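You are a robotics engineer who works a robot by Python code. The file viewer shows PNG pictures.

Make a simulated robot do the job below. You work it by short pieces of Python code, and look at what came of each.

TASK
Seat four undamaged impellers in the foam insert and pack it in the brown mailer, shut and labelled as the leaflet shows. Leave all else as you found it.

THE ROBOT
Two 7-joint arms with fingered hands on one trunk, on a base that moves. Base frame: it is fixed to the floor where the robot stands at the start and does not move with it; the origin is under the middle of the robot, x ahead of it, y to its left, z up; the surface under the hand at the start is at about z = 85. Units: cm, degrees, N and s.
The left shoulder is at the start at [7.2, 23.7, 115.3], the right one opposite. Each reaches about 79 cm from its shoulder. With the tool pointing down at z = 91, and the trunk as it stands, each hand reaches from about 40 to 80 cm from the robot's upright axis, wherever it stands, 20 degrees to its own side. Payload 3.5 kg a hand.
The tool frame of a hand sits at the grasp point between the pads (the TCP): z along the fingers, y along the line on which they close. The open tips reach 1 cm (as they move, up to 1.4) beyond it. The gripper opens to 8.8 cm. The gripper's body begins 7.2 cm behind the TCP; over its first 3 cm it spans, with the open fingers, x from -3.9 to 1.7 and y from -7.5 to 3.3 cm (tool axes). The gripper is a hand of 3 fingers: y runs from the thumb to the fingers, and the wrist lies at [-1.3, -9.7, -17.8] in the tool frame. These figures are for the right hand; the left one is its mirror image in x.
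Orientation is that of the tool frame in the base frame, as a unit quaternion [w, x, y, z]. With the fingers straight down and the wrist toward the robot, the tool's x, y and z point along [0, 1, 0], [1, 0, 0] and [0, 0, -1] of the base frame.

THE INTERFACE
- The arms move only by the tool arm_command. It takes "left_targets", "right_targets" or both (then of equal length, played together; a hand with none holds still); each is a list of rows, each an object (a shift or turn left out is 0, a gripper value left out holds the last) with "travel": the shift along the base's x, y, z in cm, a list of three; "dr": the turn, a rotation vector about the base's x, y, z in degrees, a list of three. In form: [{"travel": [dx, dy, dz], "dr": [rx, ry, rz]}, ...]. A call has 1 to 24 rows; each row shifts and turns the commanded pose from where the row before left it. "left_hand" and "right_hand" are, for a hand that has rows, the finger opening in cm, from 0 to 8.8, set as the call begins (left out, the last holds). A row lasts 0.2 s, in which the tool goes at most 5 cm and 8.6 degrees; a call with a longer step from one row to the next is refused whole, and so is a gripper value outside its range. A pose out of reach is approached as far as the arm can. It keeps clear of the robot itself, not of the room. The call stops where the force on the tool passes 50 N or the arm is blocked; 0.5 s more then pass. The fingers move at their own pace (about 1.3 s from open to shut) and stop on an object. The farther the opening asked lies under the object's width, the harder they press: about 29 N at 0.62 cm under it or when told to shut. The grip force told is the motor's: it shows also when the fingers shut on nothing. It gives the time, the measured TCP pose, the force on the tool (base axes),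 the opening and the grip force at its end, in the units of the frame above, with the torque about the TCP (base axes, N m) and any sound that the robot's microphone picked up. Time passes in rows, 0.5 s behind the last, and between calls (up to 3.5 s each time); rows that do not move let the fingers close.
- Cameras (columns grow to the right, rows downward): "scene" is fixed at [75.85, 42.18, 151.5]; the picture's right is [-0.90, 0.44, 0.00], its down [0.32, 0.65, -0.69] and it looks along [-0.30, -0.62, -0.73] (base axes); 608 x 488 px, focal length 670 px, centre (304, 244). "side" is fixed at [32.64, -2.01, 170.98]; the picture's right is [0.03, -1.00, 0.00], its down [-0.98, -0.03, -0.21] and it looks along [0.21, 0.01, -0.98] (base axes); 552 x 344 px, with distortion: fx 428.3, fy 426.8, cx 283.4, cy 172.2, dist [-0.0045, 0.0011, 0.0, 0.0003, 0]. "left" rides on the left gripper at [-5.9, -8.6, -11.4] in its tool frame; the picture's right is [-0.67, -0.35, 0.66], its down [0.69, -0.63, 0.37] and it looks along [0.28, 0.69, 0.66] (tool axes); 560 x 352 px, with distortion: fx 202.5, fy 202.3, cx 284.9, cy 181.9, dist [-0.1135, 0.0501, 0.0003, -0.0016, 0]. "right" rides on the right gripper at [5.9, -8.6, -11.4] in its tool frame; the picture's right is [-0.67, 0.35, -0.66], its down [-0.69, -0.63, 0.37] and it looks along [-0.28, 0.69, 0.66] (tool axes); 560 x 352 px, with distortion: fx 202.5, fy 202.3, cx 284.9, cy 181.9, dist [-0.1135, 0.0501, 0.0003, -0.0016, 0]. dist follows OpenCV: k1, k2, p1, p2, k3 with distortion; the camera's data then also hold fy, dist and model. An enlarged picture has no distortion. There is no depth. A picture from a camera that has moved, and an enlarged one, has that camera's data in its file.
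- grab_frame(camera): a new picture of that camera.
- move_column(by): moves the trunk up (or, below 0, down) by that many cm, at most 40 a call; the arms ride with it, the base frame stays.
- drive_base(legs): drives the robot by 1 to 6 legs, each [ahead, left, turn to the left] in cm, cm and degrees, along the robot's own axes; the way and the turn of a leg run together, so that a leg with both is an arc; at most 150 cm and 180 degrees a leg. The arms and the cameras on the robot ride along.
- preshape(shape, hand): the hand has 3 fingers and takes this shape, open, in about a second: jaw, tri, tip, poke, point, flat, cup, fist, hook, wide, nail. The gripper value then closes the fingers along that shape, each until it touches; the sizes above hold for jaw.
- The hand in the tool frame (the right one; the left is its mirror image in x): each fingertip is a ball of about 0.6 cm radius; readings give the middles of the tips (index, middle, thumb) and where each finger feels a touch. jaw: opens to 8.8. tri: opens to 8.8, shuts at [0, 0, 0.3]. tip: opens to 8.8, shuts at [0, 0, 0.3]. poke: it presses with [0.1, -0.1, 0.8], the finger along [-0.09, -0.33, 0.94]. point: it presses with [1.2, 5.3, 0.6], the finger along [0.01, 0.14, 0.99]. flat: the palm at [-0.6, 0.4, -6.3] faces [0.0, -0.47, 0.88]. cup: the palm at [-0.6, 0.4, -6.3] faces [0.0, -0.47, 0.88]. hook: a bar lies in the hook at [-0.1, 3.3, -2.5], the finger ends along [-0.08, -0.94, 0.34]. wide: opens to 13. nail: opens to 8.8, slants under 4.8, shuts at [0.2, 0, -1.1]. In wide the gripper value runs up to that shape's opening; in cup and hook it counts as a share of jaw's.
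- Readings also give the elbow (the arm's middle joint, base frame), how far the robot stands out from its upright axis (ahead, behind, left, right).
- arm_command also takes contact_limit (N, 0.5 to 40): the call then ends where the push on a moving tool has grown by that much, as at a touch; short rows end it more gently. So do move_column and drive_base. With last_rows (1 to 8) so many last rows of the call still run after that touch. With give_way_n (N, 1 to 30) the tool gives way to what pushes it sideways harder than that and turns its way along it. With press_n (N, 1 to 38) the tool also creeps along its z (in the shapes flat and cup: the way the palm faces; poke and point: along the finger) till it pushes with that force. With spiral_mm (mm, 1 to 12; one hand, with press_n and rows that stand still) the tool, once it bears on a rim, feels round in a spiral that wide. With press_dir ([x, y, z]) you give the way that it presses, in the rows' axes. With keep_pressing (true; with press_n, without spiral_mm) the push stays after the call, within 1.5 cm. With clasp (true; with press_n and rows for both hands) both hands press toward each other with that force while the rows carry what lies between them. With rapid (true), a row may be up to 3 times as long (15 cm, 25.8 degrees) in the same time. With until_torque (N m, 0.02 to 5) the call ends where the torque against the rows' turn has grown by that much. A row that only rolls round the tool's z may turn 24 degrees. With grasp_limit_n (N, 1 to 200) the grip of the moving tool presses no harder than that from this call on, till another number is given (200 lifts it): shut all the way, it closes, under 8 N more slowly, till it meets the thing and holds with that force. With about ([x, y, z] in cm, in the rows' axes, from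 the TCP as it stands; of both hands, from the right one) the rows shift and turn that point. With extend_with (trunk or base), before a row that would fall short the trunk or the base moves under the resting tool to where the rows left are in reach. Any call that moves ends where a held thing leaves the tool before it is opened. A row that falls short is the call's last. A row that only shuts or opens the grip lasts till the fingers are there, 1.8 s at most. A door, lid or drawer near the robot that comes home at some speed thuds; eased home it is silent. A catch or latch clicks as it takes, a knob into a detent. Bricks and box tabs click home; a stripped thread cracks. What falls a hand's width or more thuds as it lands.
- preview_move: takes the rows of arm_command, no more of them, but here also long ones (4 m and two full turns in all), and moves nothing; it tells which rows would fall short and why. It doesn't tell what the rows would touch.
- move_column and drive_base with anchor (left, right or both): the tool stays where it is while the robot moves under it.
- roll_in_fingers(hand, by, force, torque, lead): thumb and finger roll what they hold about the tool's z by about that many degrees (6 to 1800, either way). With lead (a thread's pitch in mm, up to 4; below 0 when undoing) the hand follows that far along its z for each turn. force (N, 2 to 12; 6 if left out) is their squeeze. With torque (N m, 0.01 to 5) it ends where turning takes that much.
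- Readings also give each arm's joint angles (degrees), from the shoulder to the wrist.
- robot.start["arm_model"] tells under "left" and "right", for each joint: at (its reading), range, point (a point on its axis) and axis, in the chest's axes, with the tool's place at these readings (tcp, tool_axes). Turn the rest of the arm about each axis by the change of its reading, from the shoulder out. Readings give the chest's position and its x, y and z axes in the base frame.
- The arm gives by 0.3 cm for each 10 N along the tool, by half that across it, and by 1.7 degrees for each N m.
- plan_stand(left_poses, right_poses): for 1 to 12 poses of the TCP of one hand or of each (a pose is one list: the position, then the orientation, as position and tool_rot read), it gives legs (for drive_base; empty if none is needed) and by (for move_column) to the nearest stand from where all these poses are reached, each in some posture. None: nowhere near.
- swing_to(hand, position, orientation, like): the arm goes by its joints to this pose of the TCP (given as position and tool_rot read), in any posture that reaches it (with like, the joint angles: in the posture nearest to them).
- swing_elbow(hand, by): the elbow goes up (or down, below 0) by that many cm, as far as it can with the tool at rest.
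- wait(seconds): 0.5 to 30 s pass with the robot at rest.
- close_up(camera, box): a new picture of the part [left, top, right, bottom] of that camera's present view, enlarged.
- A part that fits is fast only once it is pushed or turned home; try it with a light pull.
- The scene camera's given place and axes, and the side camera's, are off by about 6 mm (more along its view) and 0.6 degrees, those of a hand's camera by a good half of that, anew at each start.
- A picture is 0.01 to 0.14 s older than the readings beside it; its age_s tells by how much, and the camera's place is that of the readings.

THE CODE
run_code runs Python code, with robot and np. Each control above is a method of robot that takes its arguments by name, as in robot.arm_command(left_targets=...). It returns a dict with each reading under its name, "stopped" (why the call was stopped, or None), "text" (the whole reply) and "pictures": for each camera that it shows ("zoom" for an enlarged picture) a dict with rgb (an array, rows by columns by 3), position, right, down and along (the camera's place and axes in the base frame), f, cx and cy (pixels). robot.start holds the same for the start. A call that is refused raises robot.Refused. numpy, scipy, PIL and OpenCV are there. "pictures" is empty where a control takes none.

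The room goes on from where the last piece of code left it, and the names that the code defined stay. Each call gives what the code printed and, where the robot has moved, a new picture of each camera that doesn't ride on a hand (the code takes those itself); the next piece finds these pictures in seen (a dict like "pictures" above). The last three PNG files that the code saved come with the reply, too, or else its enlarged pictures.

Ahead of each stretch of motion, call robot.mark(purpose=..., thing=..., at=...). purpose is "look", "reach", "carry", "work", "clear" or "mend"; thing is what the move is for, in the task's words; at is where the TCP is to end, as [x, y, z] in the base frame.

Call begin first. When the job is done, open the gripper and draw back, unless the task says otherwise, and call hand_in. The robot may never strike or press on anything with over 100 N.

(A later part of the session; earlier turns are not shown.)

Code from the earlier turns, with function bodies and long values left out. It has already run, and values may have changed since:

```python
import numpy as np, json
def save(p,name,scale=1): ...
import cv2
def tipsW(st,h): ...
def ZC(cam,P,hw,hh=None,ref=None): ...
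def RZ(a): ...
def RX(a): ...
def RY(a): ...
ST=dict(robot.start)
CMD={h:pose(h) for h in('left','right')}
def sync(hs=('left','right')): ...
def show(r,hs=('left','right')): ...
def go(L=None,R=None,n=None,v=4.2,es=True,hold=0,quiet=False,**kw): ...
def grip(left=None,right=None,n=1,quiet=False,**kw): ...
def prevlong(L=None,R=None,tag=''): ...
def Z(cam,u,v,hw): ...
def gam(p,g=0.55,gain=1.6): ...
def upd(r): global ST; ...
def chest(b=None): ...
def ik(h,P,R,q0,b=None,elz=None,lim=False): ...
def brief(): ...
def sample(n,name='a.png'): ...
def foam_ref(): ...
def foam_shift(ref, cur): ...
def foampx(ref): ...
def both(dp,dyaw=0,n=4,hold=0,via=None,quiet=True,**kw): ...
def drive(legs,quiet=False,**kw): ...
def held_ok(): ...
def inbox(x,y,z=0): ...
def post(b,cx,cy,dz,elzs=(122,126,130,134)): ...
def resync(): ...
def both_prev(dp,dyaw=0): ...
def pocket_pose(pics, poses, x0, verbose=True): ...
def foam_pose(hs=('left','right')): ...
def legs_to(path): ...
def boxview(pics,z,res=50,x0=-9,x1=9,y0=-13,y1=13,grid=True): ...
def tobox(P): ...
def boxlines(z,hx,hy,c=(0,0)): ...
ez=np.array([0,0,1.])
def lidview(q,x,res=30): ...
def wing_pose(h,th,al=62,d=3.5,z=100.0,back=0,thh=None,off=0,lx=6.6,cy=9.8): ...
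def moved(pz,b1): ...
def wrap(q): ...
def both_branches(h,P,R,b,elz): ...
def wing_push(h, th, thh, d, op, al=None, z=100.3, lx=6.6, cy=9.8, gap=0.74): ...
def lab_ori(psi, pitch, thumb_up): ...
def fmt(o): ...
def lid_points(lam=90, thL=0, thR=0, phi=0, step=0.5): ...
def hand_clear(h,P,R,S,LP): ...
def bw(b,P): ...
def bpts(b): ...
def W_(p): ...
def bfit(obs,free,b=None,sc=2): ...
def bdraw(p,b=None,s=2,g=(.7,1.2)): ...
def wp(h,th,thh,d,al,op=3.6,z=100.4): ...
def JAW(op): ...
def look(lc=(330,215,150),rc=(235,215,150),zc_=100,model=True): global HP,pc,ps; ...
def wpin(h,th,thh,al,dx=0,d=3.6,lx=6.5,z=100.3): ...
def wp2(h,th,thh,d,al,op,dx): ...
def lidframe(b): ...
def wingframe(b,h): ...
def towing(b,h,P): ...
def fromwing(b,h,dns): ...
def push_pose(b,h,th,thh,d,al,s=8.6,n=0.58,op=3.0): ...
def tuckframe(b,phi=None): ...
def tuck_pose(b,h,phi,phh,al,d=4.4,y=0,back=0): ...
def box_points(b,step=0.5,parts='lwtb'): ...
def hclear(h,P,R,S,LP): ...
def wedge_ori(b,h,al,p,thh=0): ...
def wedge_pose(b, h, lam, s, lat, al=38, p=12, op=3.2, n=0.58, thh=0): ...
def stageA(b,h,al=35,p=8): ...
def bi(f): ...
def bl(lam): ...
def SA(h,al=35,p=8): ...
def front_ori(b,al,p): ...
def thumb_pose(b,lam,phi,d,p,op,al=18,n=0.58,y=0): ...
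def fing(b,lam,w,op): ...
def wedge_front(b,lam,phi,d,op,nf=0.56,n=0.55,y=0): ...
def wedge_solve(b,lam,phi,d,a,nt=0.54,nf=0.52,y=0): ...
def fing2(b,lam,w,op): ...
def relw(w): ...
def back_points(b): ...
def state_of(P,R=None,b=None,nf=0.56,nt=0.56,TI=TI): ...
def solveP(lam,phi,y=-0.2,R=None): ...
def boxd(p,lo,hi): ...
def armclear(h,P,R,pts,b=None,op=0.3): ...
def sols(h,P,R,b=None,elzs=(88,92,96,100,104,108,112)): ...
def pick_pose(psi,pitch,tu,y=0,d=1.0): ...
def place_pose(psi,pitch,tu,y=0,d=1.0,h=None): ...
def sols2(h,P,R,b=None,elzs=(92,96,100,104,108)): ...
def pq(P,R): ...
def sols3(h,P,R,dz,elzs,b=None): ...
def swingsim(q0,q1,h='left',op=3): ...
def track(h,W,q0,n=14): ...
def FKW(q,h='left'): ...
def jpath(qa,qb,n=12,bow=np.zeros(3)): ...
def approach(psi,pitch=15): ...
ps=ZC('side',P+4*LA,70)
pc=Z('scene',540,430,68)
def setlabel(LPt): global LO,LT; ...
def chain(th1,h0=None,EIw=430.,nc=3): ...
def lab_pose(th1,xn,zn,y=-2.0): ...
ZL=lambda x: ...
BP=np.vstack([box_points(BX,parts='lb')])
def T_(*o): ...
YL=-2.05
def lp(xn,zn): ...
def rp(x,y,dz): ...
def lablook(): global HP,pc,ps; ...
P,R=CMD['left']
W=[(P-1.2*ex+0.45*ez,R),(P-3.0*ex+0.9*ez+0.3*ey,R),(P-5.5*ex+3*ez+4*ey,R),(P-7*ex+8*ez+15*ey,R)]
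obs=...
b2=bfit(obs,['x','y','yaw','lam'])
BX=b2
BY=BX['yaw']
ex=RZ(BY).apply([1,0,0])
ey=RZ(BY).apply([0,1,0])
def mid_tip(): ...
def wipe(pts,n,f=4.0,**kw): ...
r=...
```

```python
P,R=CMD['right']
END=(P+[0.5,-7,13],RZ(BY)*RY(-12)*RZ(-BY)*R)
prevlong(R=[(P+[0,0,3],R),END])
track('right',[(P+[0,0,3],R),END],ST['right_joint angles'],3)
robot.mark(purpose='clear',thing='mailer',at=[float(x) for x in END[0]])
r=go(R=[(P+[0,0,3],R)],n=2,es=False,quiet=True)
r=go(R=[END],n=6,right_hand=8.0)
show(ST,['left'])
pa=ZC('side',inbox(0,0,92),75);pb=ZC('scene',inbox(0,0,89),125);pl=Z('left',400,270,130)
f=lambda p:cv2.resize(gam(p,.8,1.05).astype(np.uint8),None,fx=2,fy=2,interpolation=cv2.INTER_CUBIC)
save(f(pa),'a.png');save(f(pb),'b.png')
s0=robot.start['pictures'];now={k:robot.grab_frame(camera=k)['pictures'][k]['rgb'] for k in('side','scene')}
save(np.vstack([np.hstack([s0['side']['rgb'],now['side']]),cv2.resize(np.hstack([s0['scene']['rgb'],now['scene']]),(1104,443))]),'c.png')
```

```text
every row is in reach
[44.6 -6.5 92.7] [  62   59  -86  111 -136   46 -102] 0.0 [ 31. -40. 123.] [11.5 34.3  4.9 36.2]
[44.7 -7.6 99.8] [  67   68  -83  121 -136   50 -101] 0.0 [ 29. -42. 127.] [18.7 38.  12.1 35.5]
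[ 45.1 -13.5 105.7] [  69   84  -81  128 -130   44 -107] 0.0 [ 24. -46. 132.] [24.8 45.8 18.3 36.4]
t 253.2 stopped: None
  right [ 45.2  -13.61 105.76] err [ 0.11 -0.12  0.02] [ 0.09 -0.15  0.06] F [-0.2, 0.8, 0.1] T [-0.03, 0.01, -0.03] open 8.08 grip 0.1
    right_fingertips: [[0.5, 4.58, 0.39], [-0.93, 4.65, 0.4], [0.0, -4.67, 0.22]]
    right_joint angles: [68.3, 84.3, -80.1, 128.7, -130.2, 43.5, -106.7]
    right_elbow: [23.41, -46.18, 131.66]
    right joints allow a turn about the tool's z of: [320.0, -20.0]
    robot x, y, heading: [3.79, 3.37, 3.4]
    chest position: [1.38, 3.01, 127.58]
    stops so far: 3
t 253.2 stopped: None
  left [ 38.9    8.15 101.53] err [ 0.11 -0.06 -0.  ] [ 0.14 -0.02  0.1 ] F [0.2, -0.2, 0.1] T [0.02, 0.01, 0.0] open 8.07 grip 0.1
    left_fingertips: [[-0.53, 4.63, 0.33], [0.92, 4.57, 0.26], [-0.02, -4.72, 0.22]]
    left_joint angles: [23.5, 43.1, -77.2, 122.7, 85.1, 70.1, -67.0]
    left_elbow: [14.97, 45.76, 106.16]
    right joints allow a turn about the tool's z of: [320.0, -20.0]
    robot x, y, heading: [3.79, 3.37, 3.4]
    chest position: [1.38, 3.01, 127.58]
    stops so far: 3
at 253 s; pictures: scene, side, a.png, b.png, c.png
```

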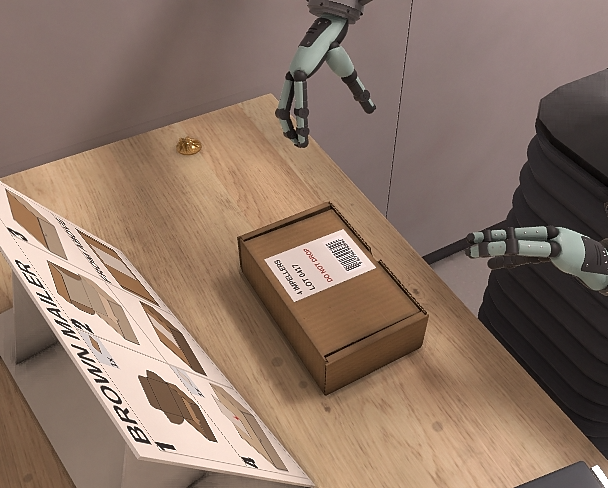

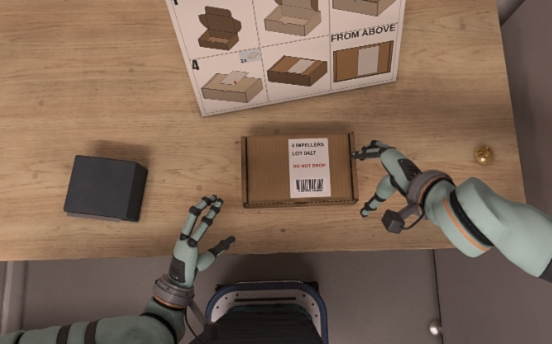

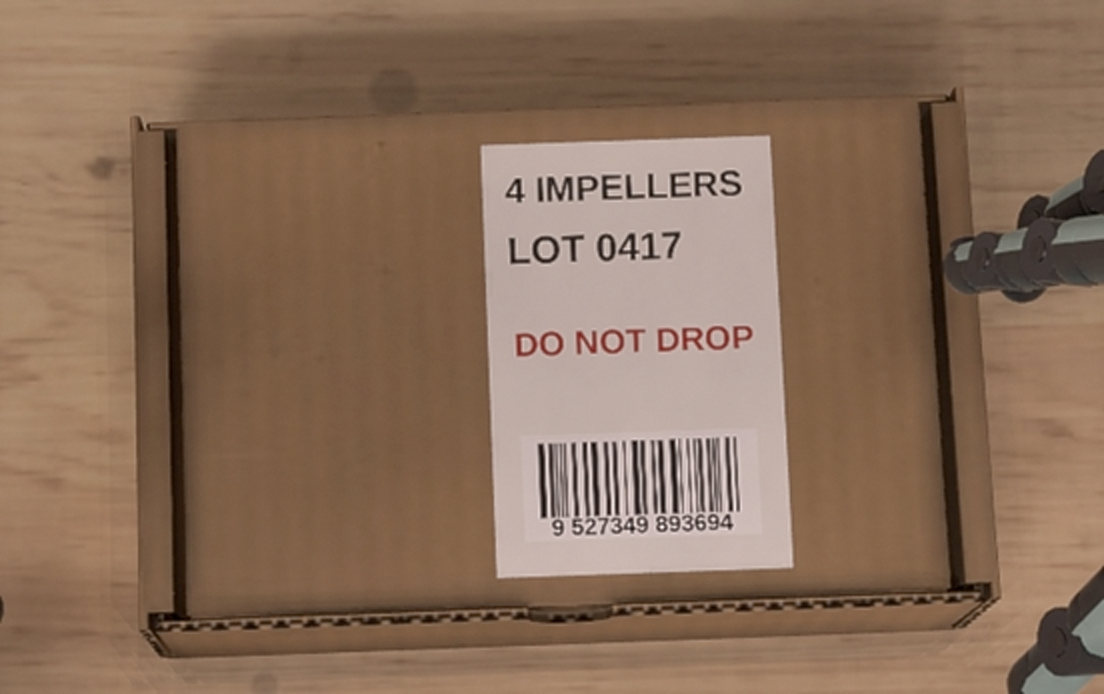

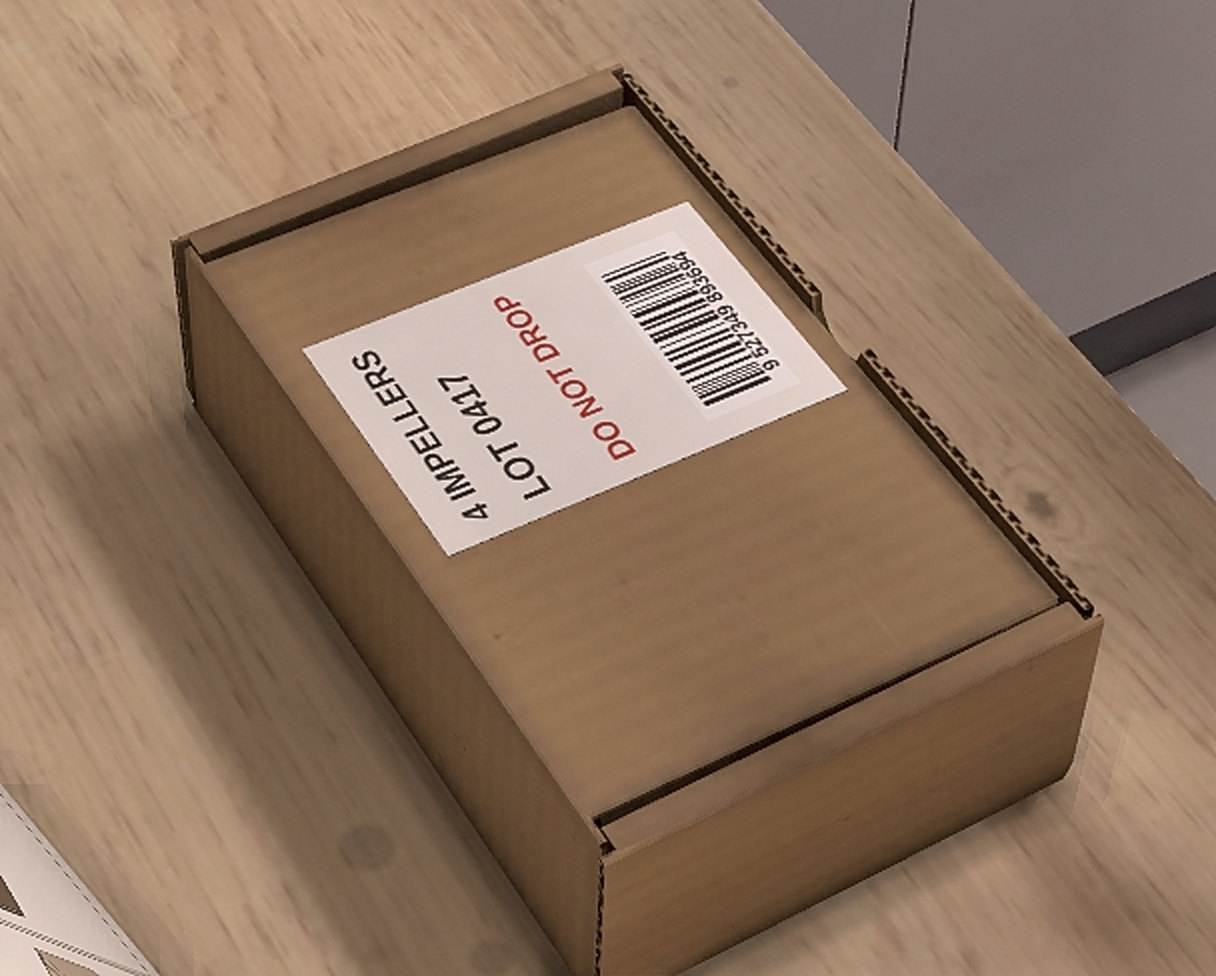

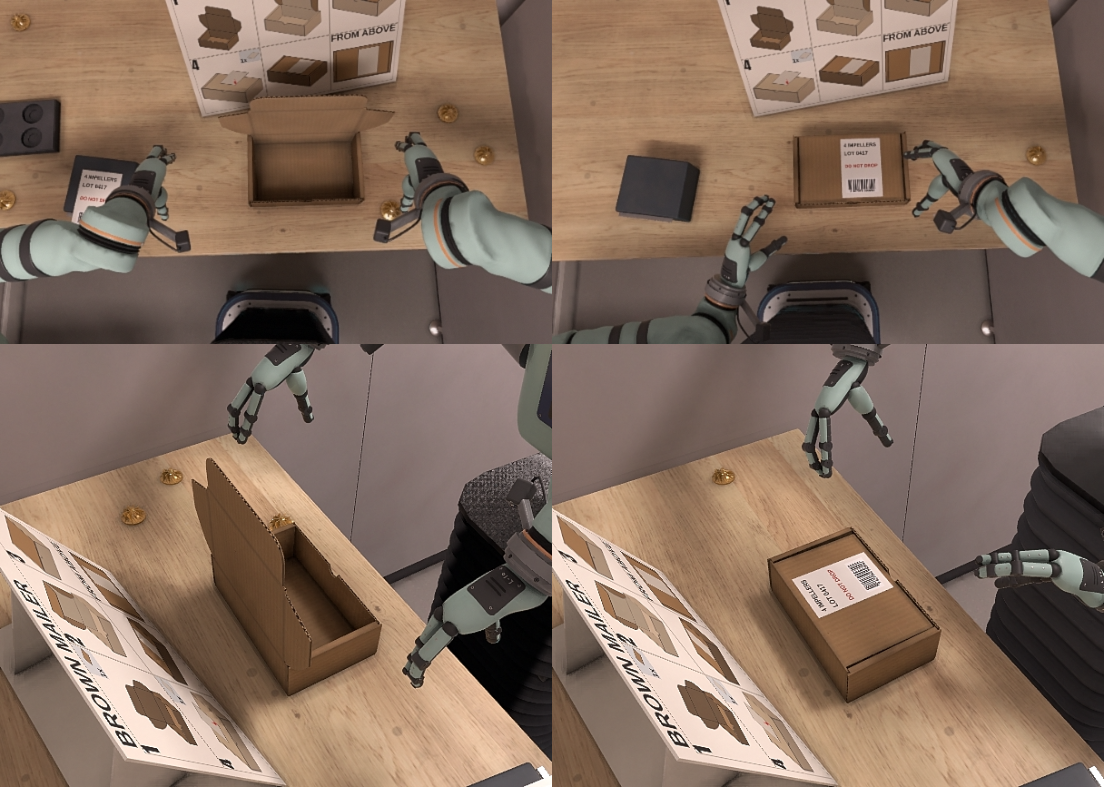

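```python
pd=ZC('side',np.array([44,32,92.]),65)
save(cv2.resize(pd['rgb'],None,fx=2,fy=2,interpolation=cv2.INTER_CUBIC),'a.png')
for k,(u,v),(u2,v2) in(('fL',(481,146),(449,556)),('fR',(770,135),(303,349)),('nR',(793,567),(688,202)),('nL',(497,578),(847,390)),('lidFL',(186,618),(1058,601)),('lidFR',(952,590),(632,106))):
    X,e=T_((pa,u,v),(pb,u2,v2));print(k,np.round(tobox(X),2),e)
pb2=ZC('scene',inbox(0,0,89),125);print('change since last picture',np.abs(cv2.GaussianBlur(pb2['rgb'].astype(np.float32),(0,0),2)-cv2.GaussianBlur(pb['rgb'].astype(np.float32),(0,0),2)).max())
pl=Z('left',420,270,110);save(f(pl),'b.png')
```

```text
fL [ 5.57  1.7  91.72] [0.02, 0.02]
fR [ 5.55 -5.89 91.76] [0.03, 0.03]
nR [-5.84 -5.84 91.32] [0.01, 0.01]
nL [-5.8   1.74 91.3 ] [0.01, 0.01]
lidFL [-6.49  9.72 91.21] [0.04, 0.04]
lidFR [-6.57 -9.9  91.12] [0.02, 0.02]
change since last picture 1.2736206
at 253 s; pictures: a.png, b.png
```

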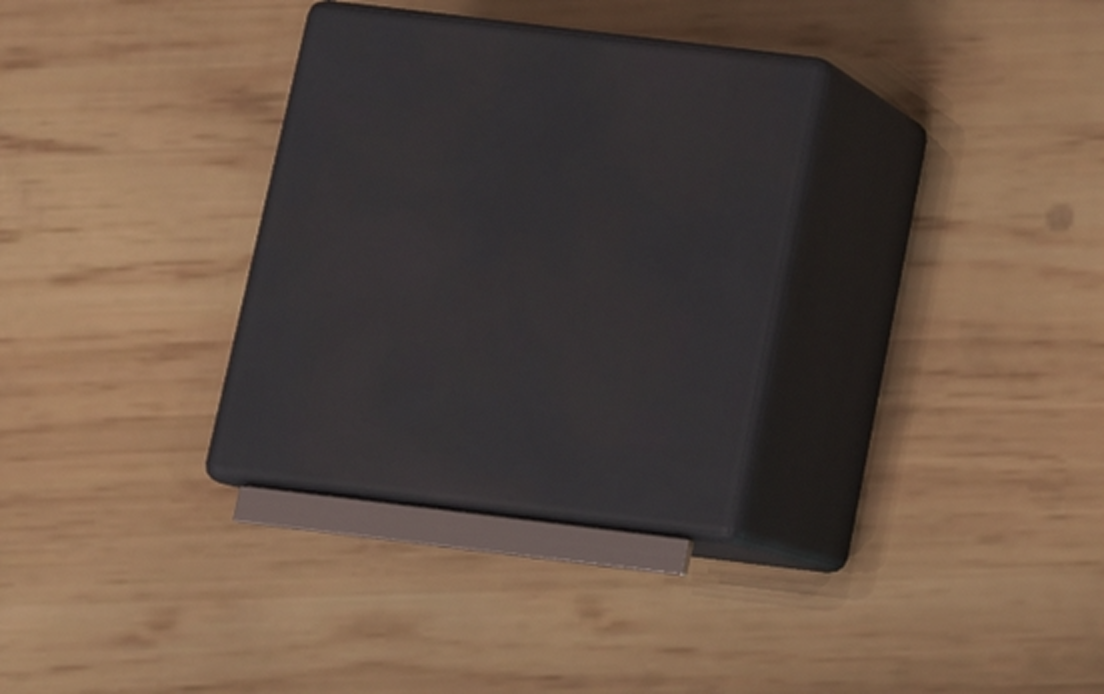

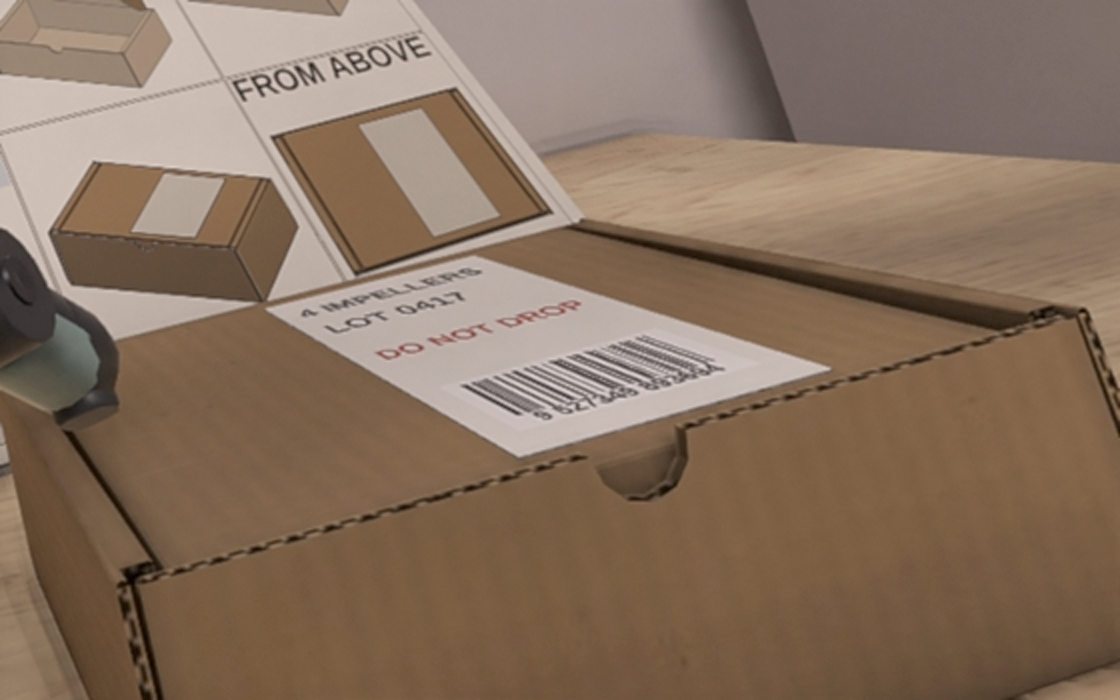

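Request:
hand_in()

```text
Handed in.
```

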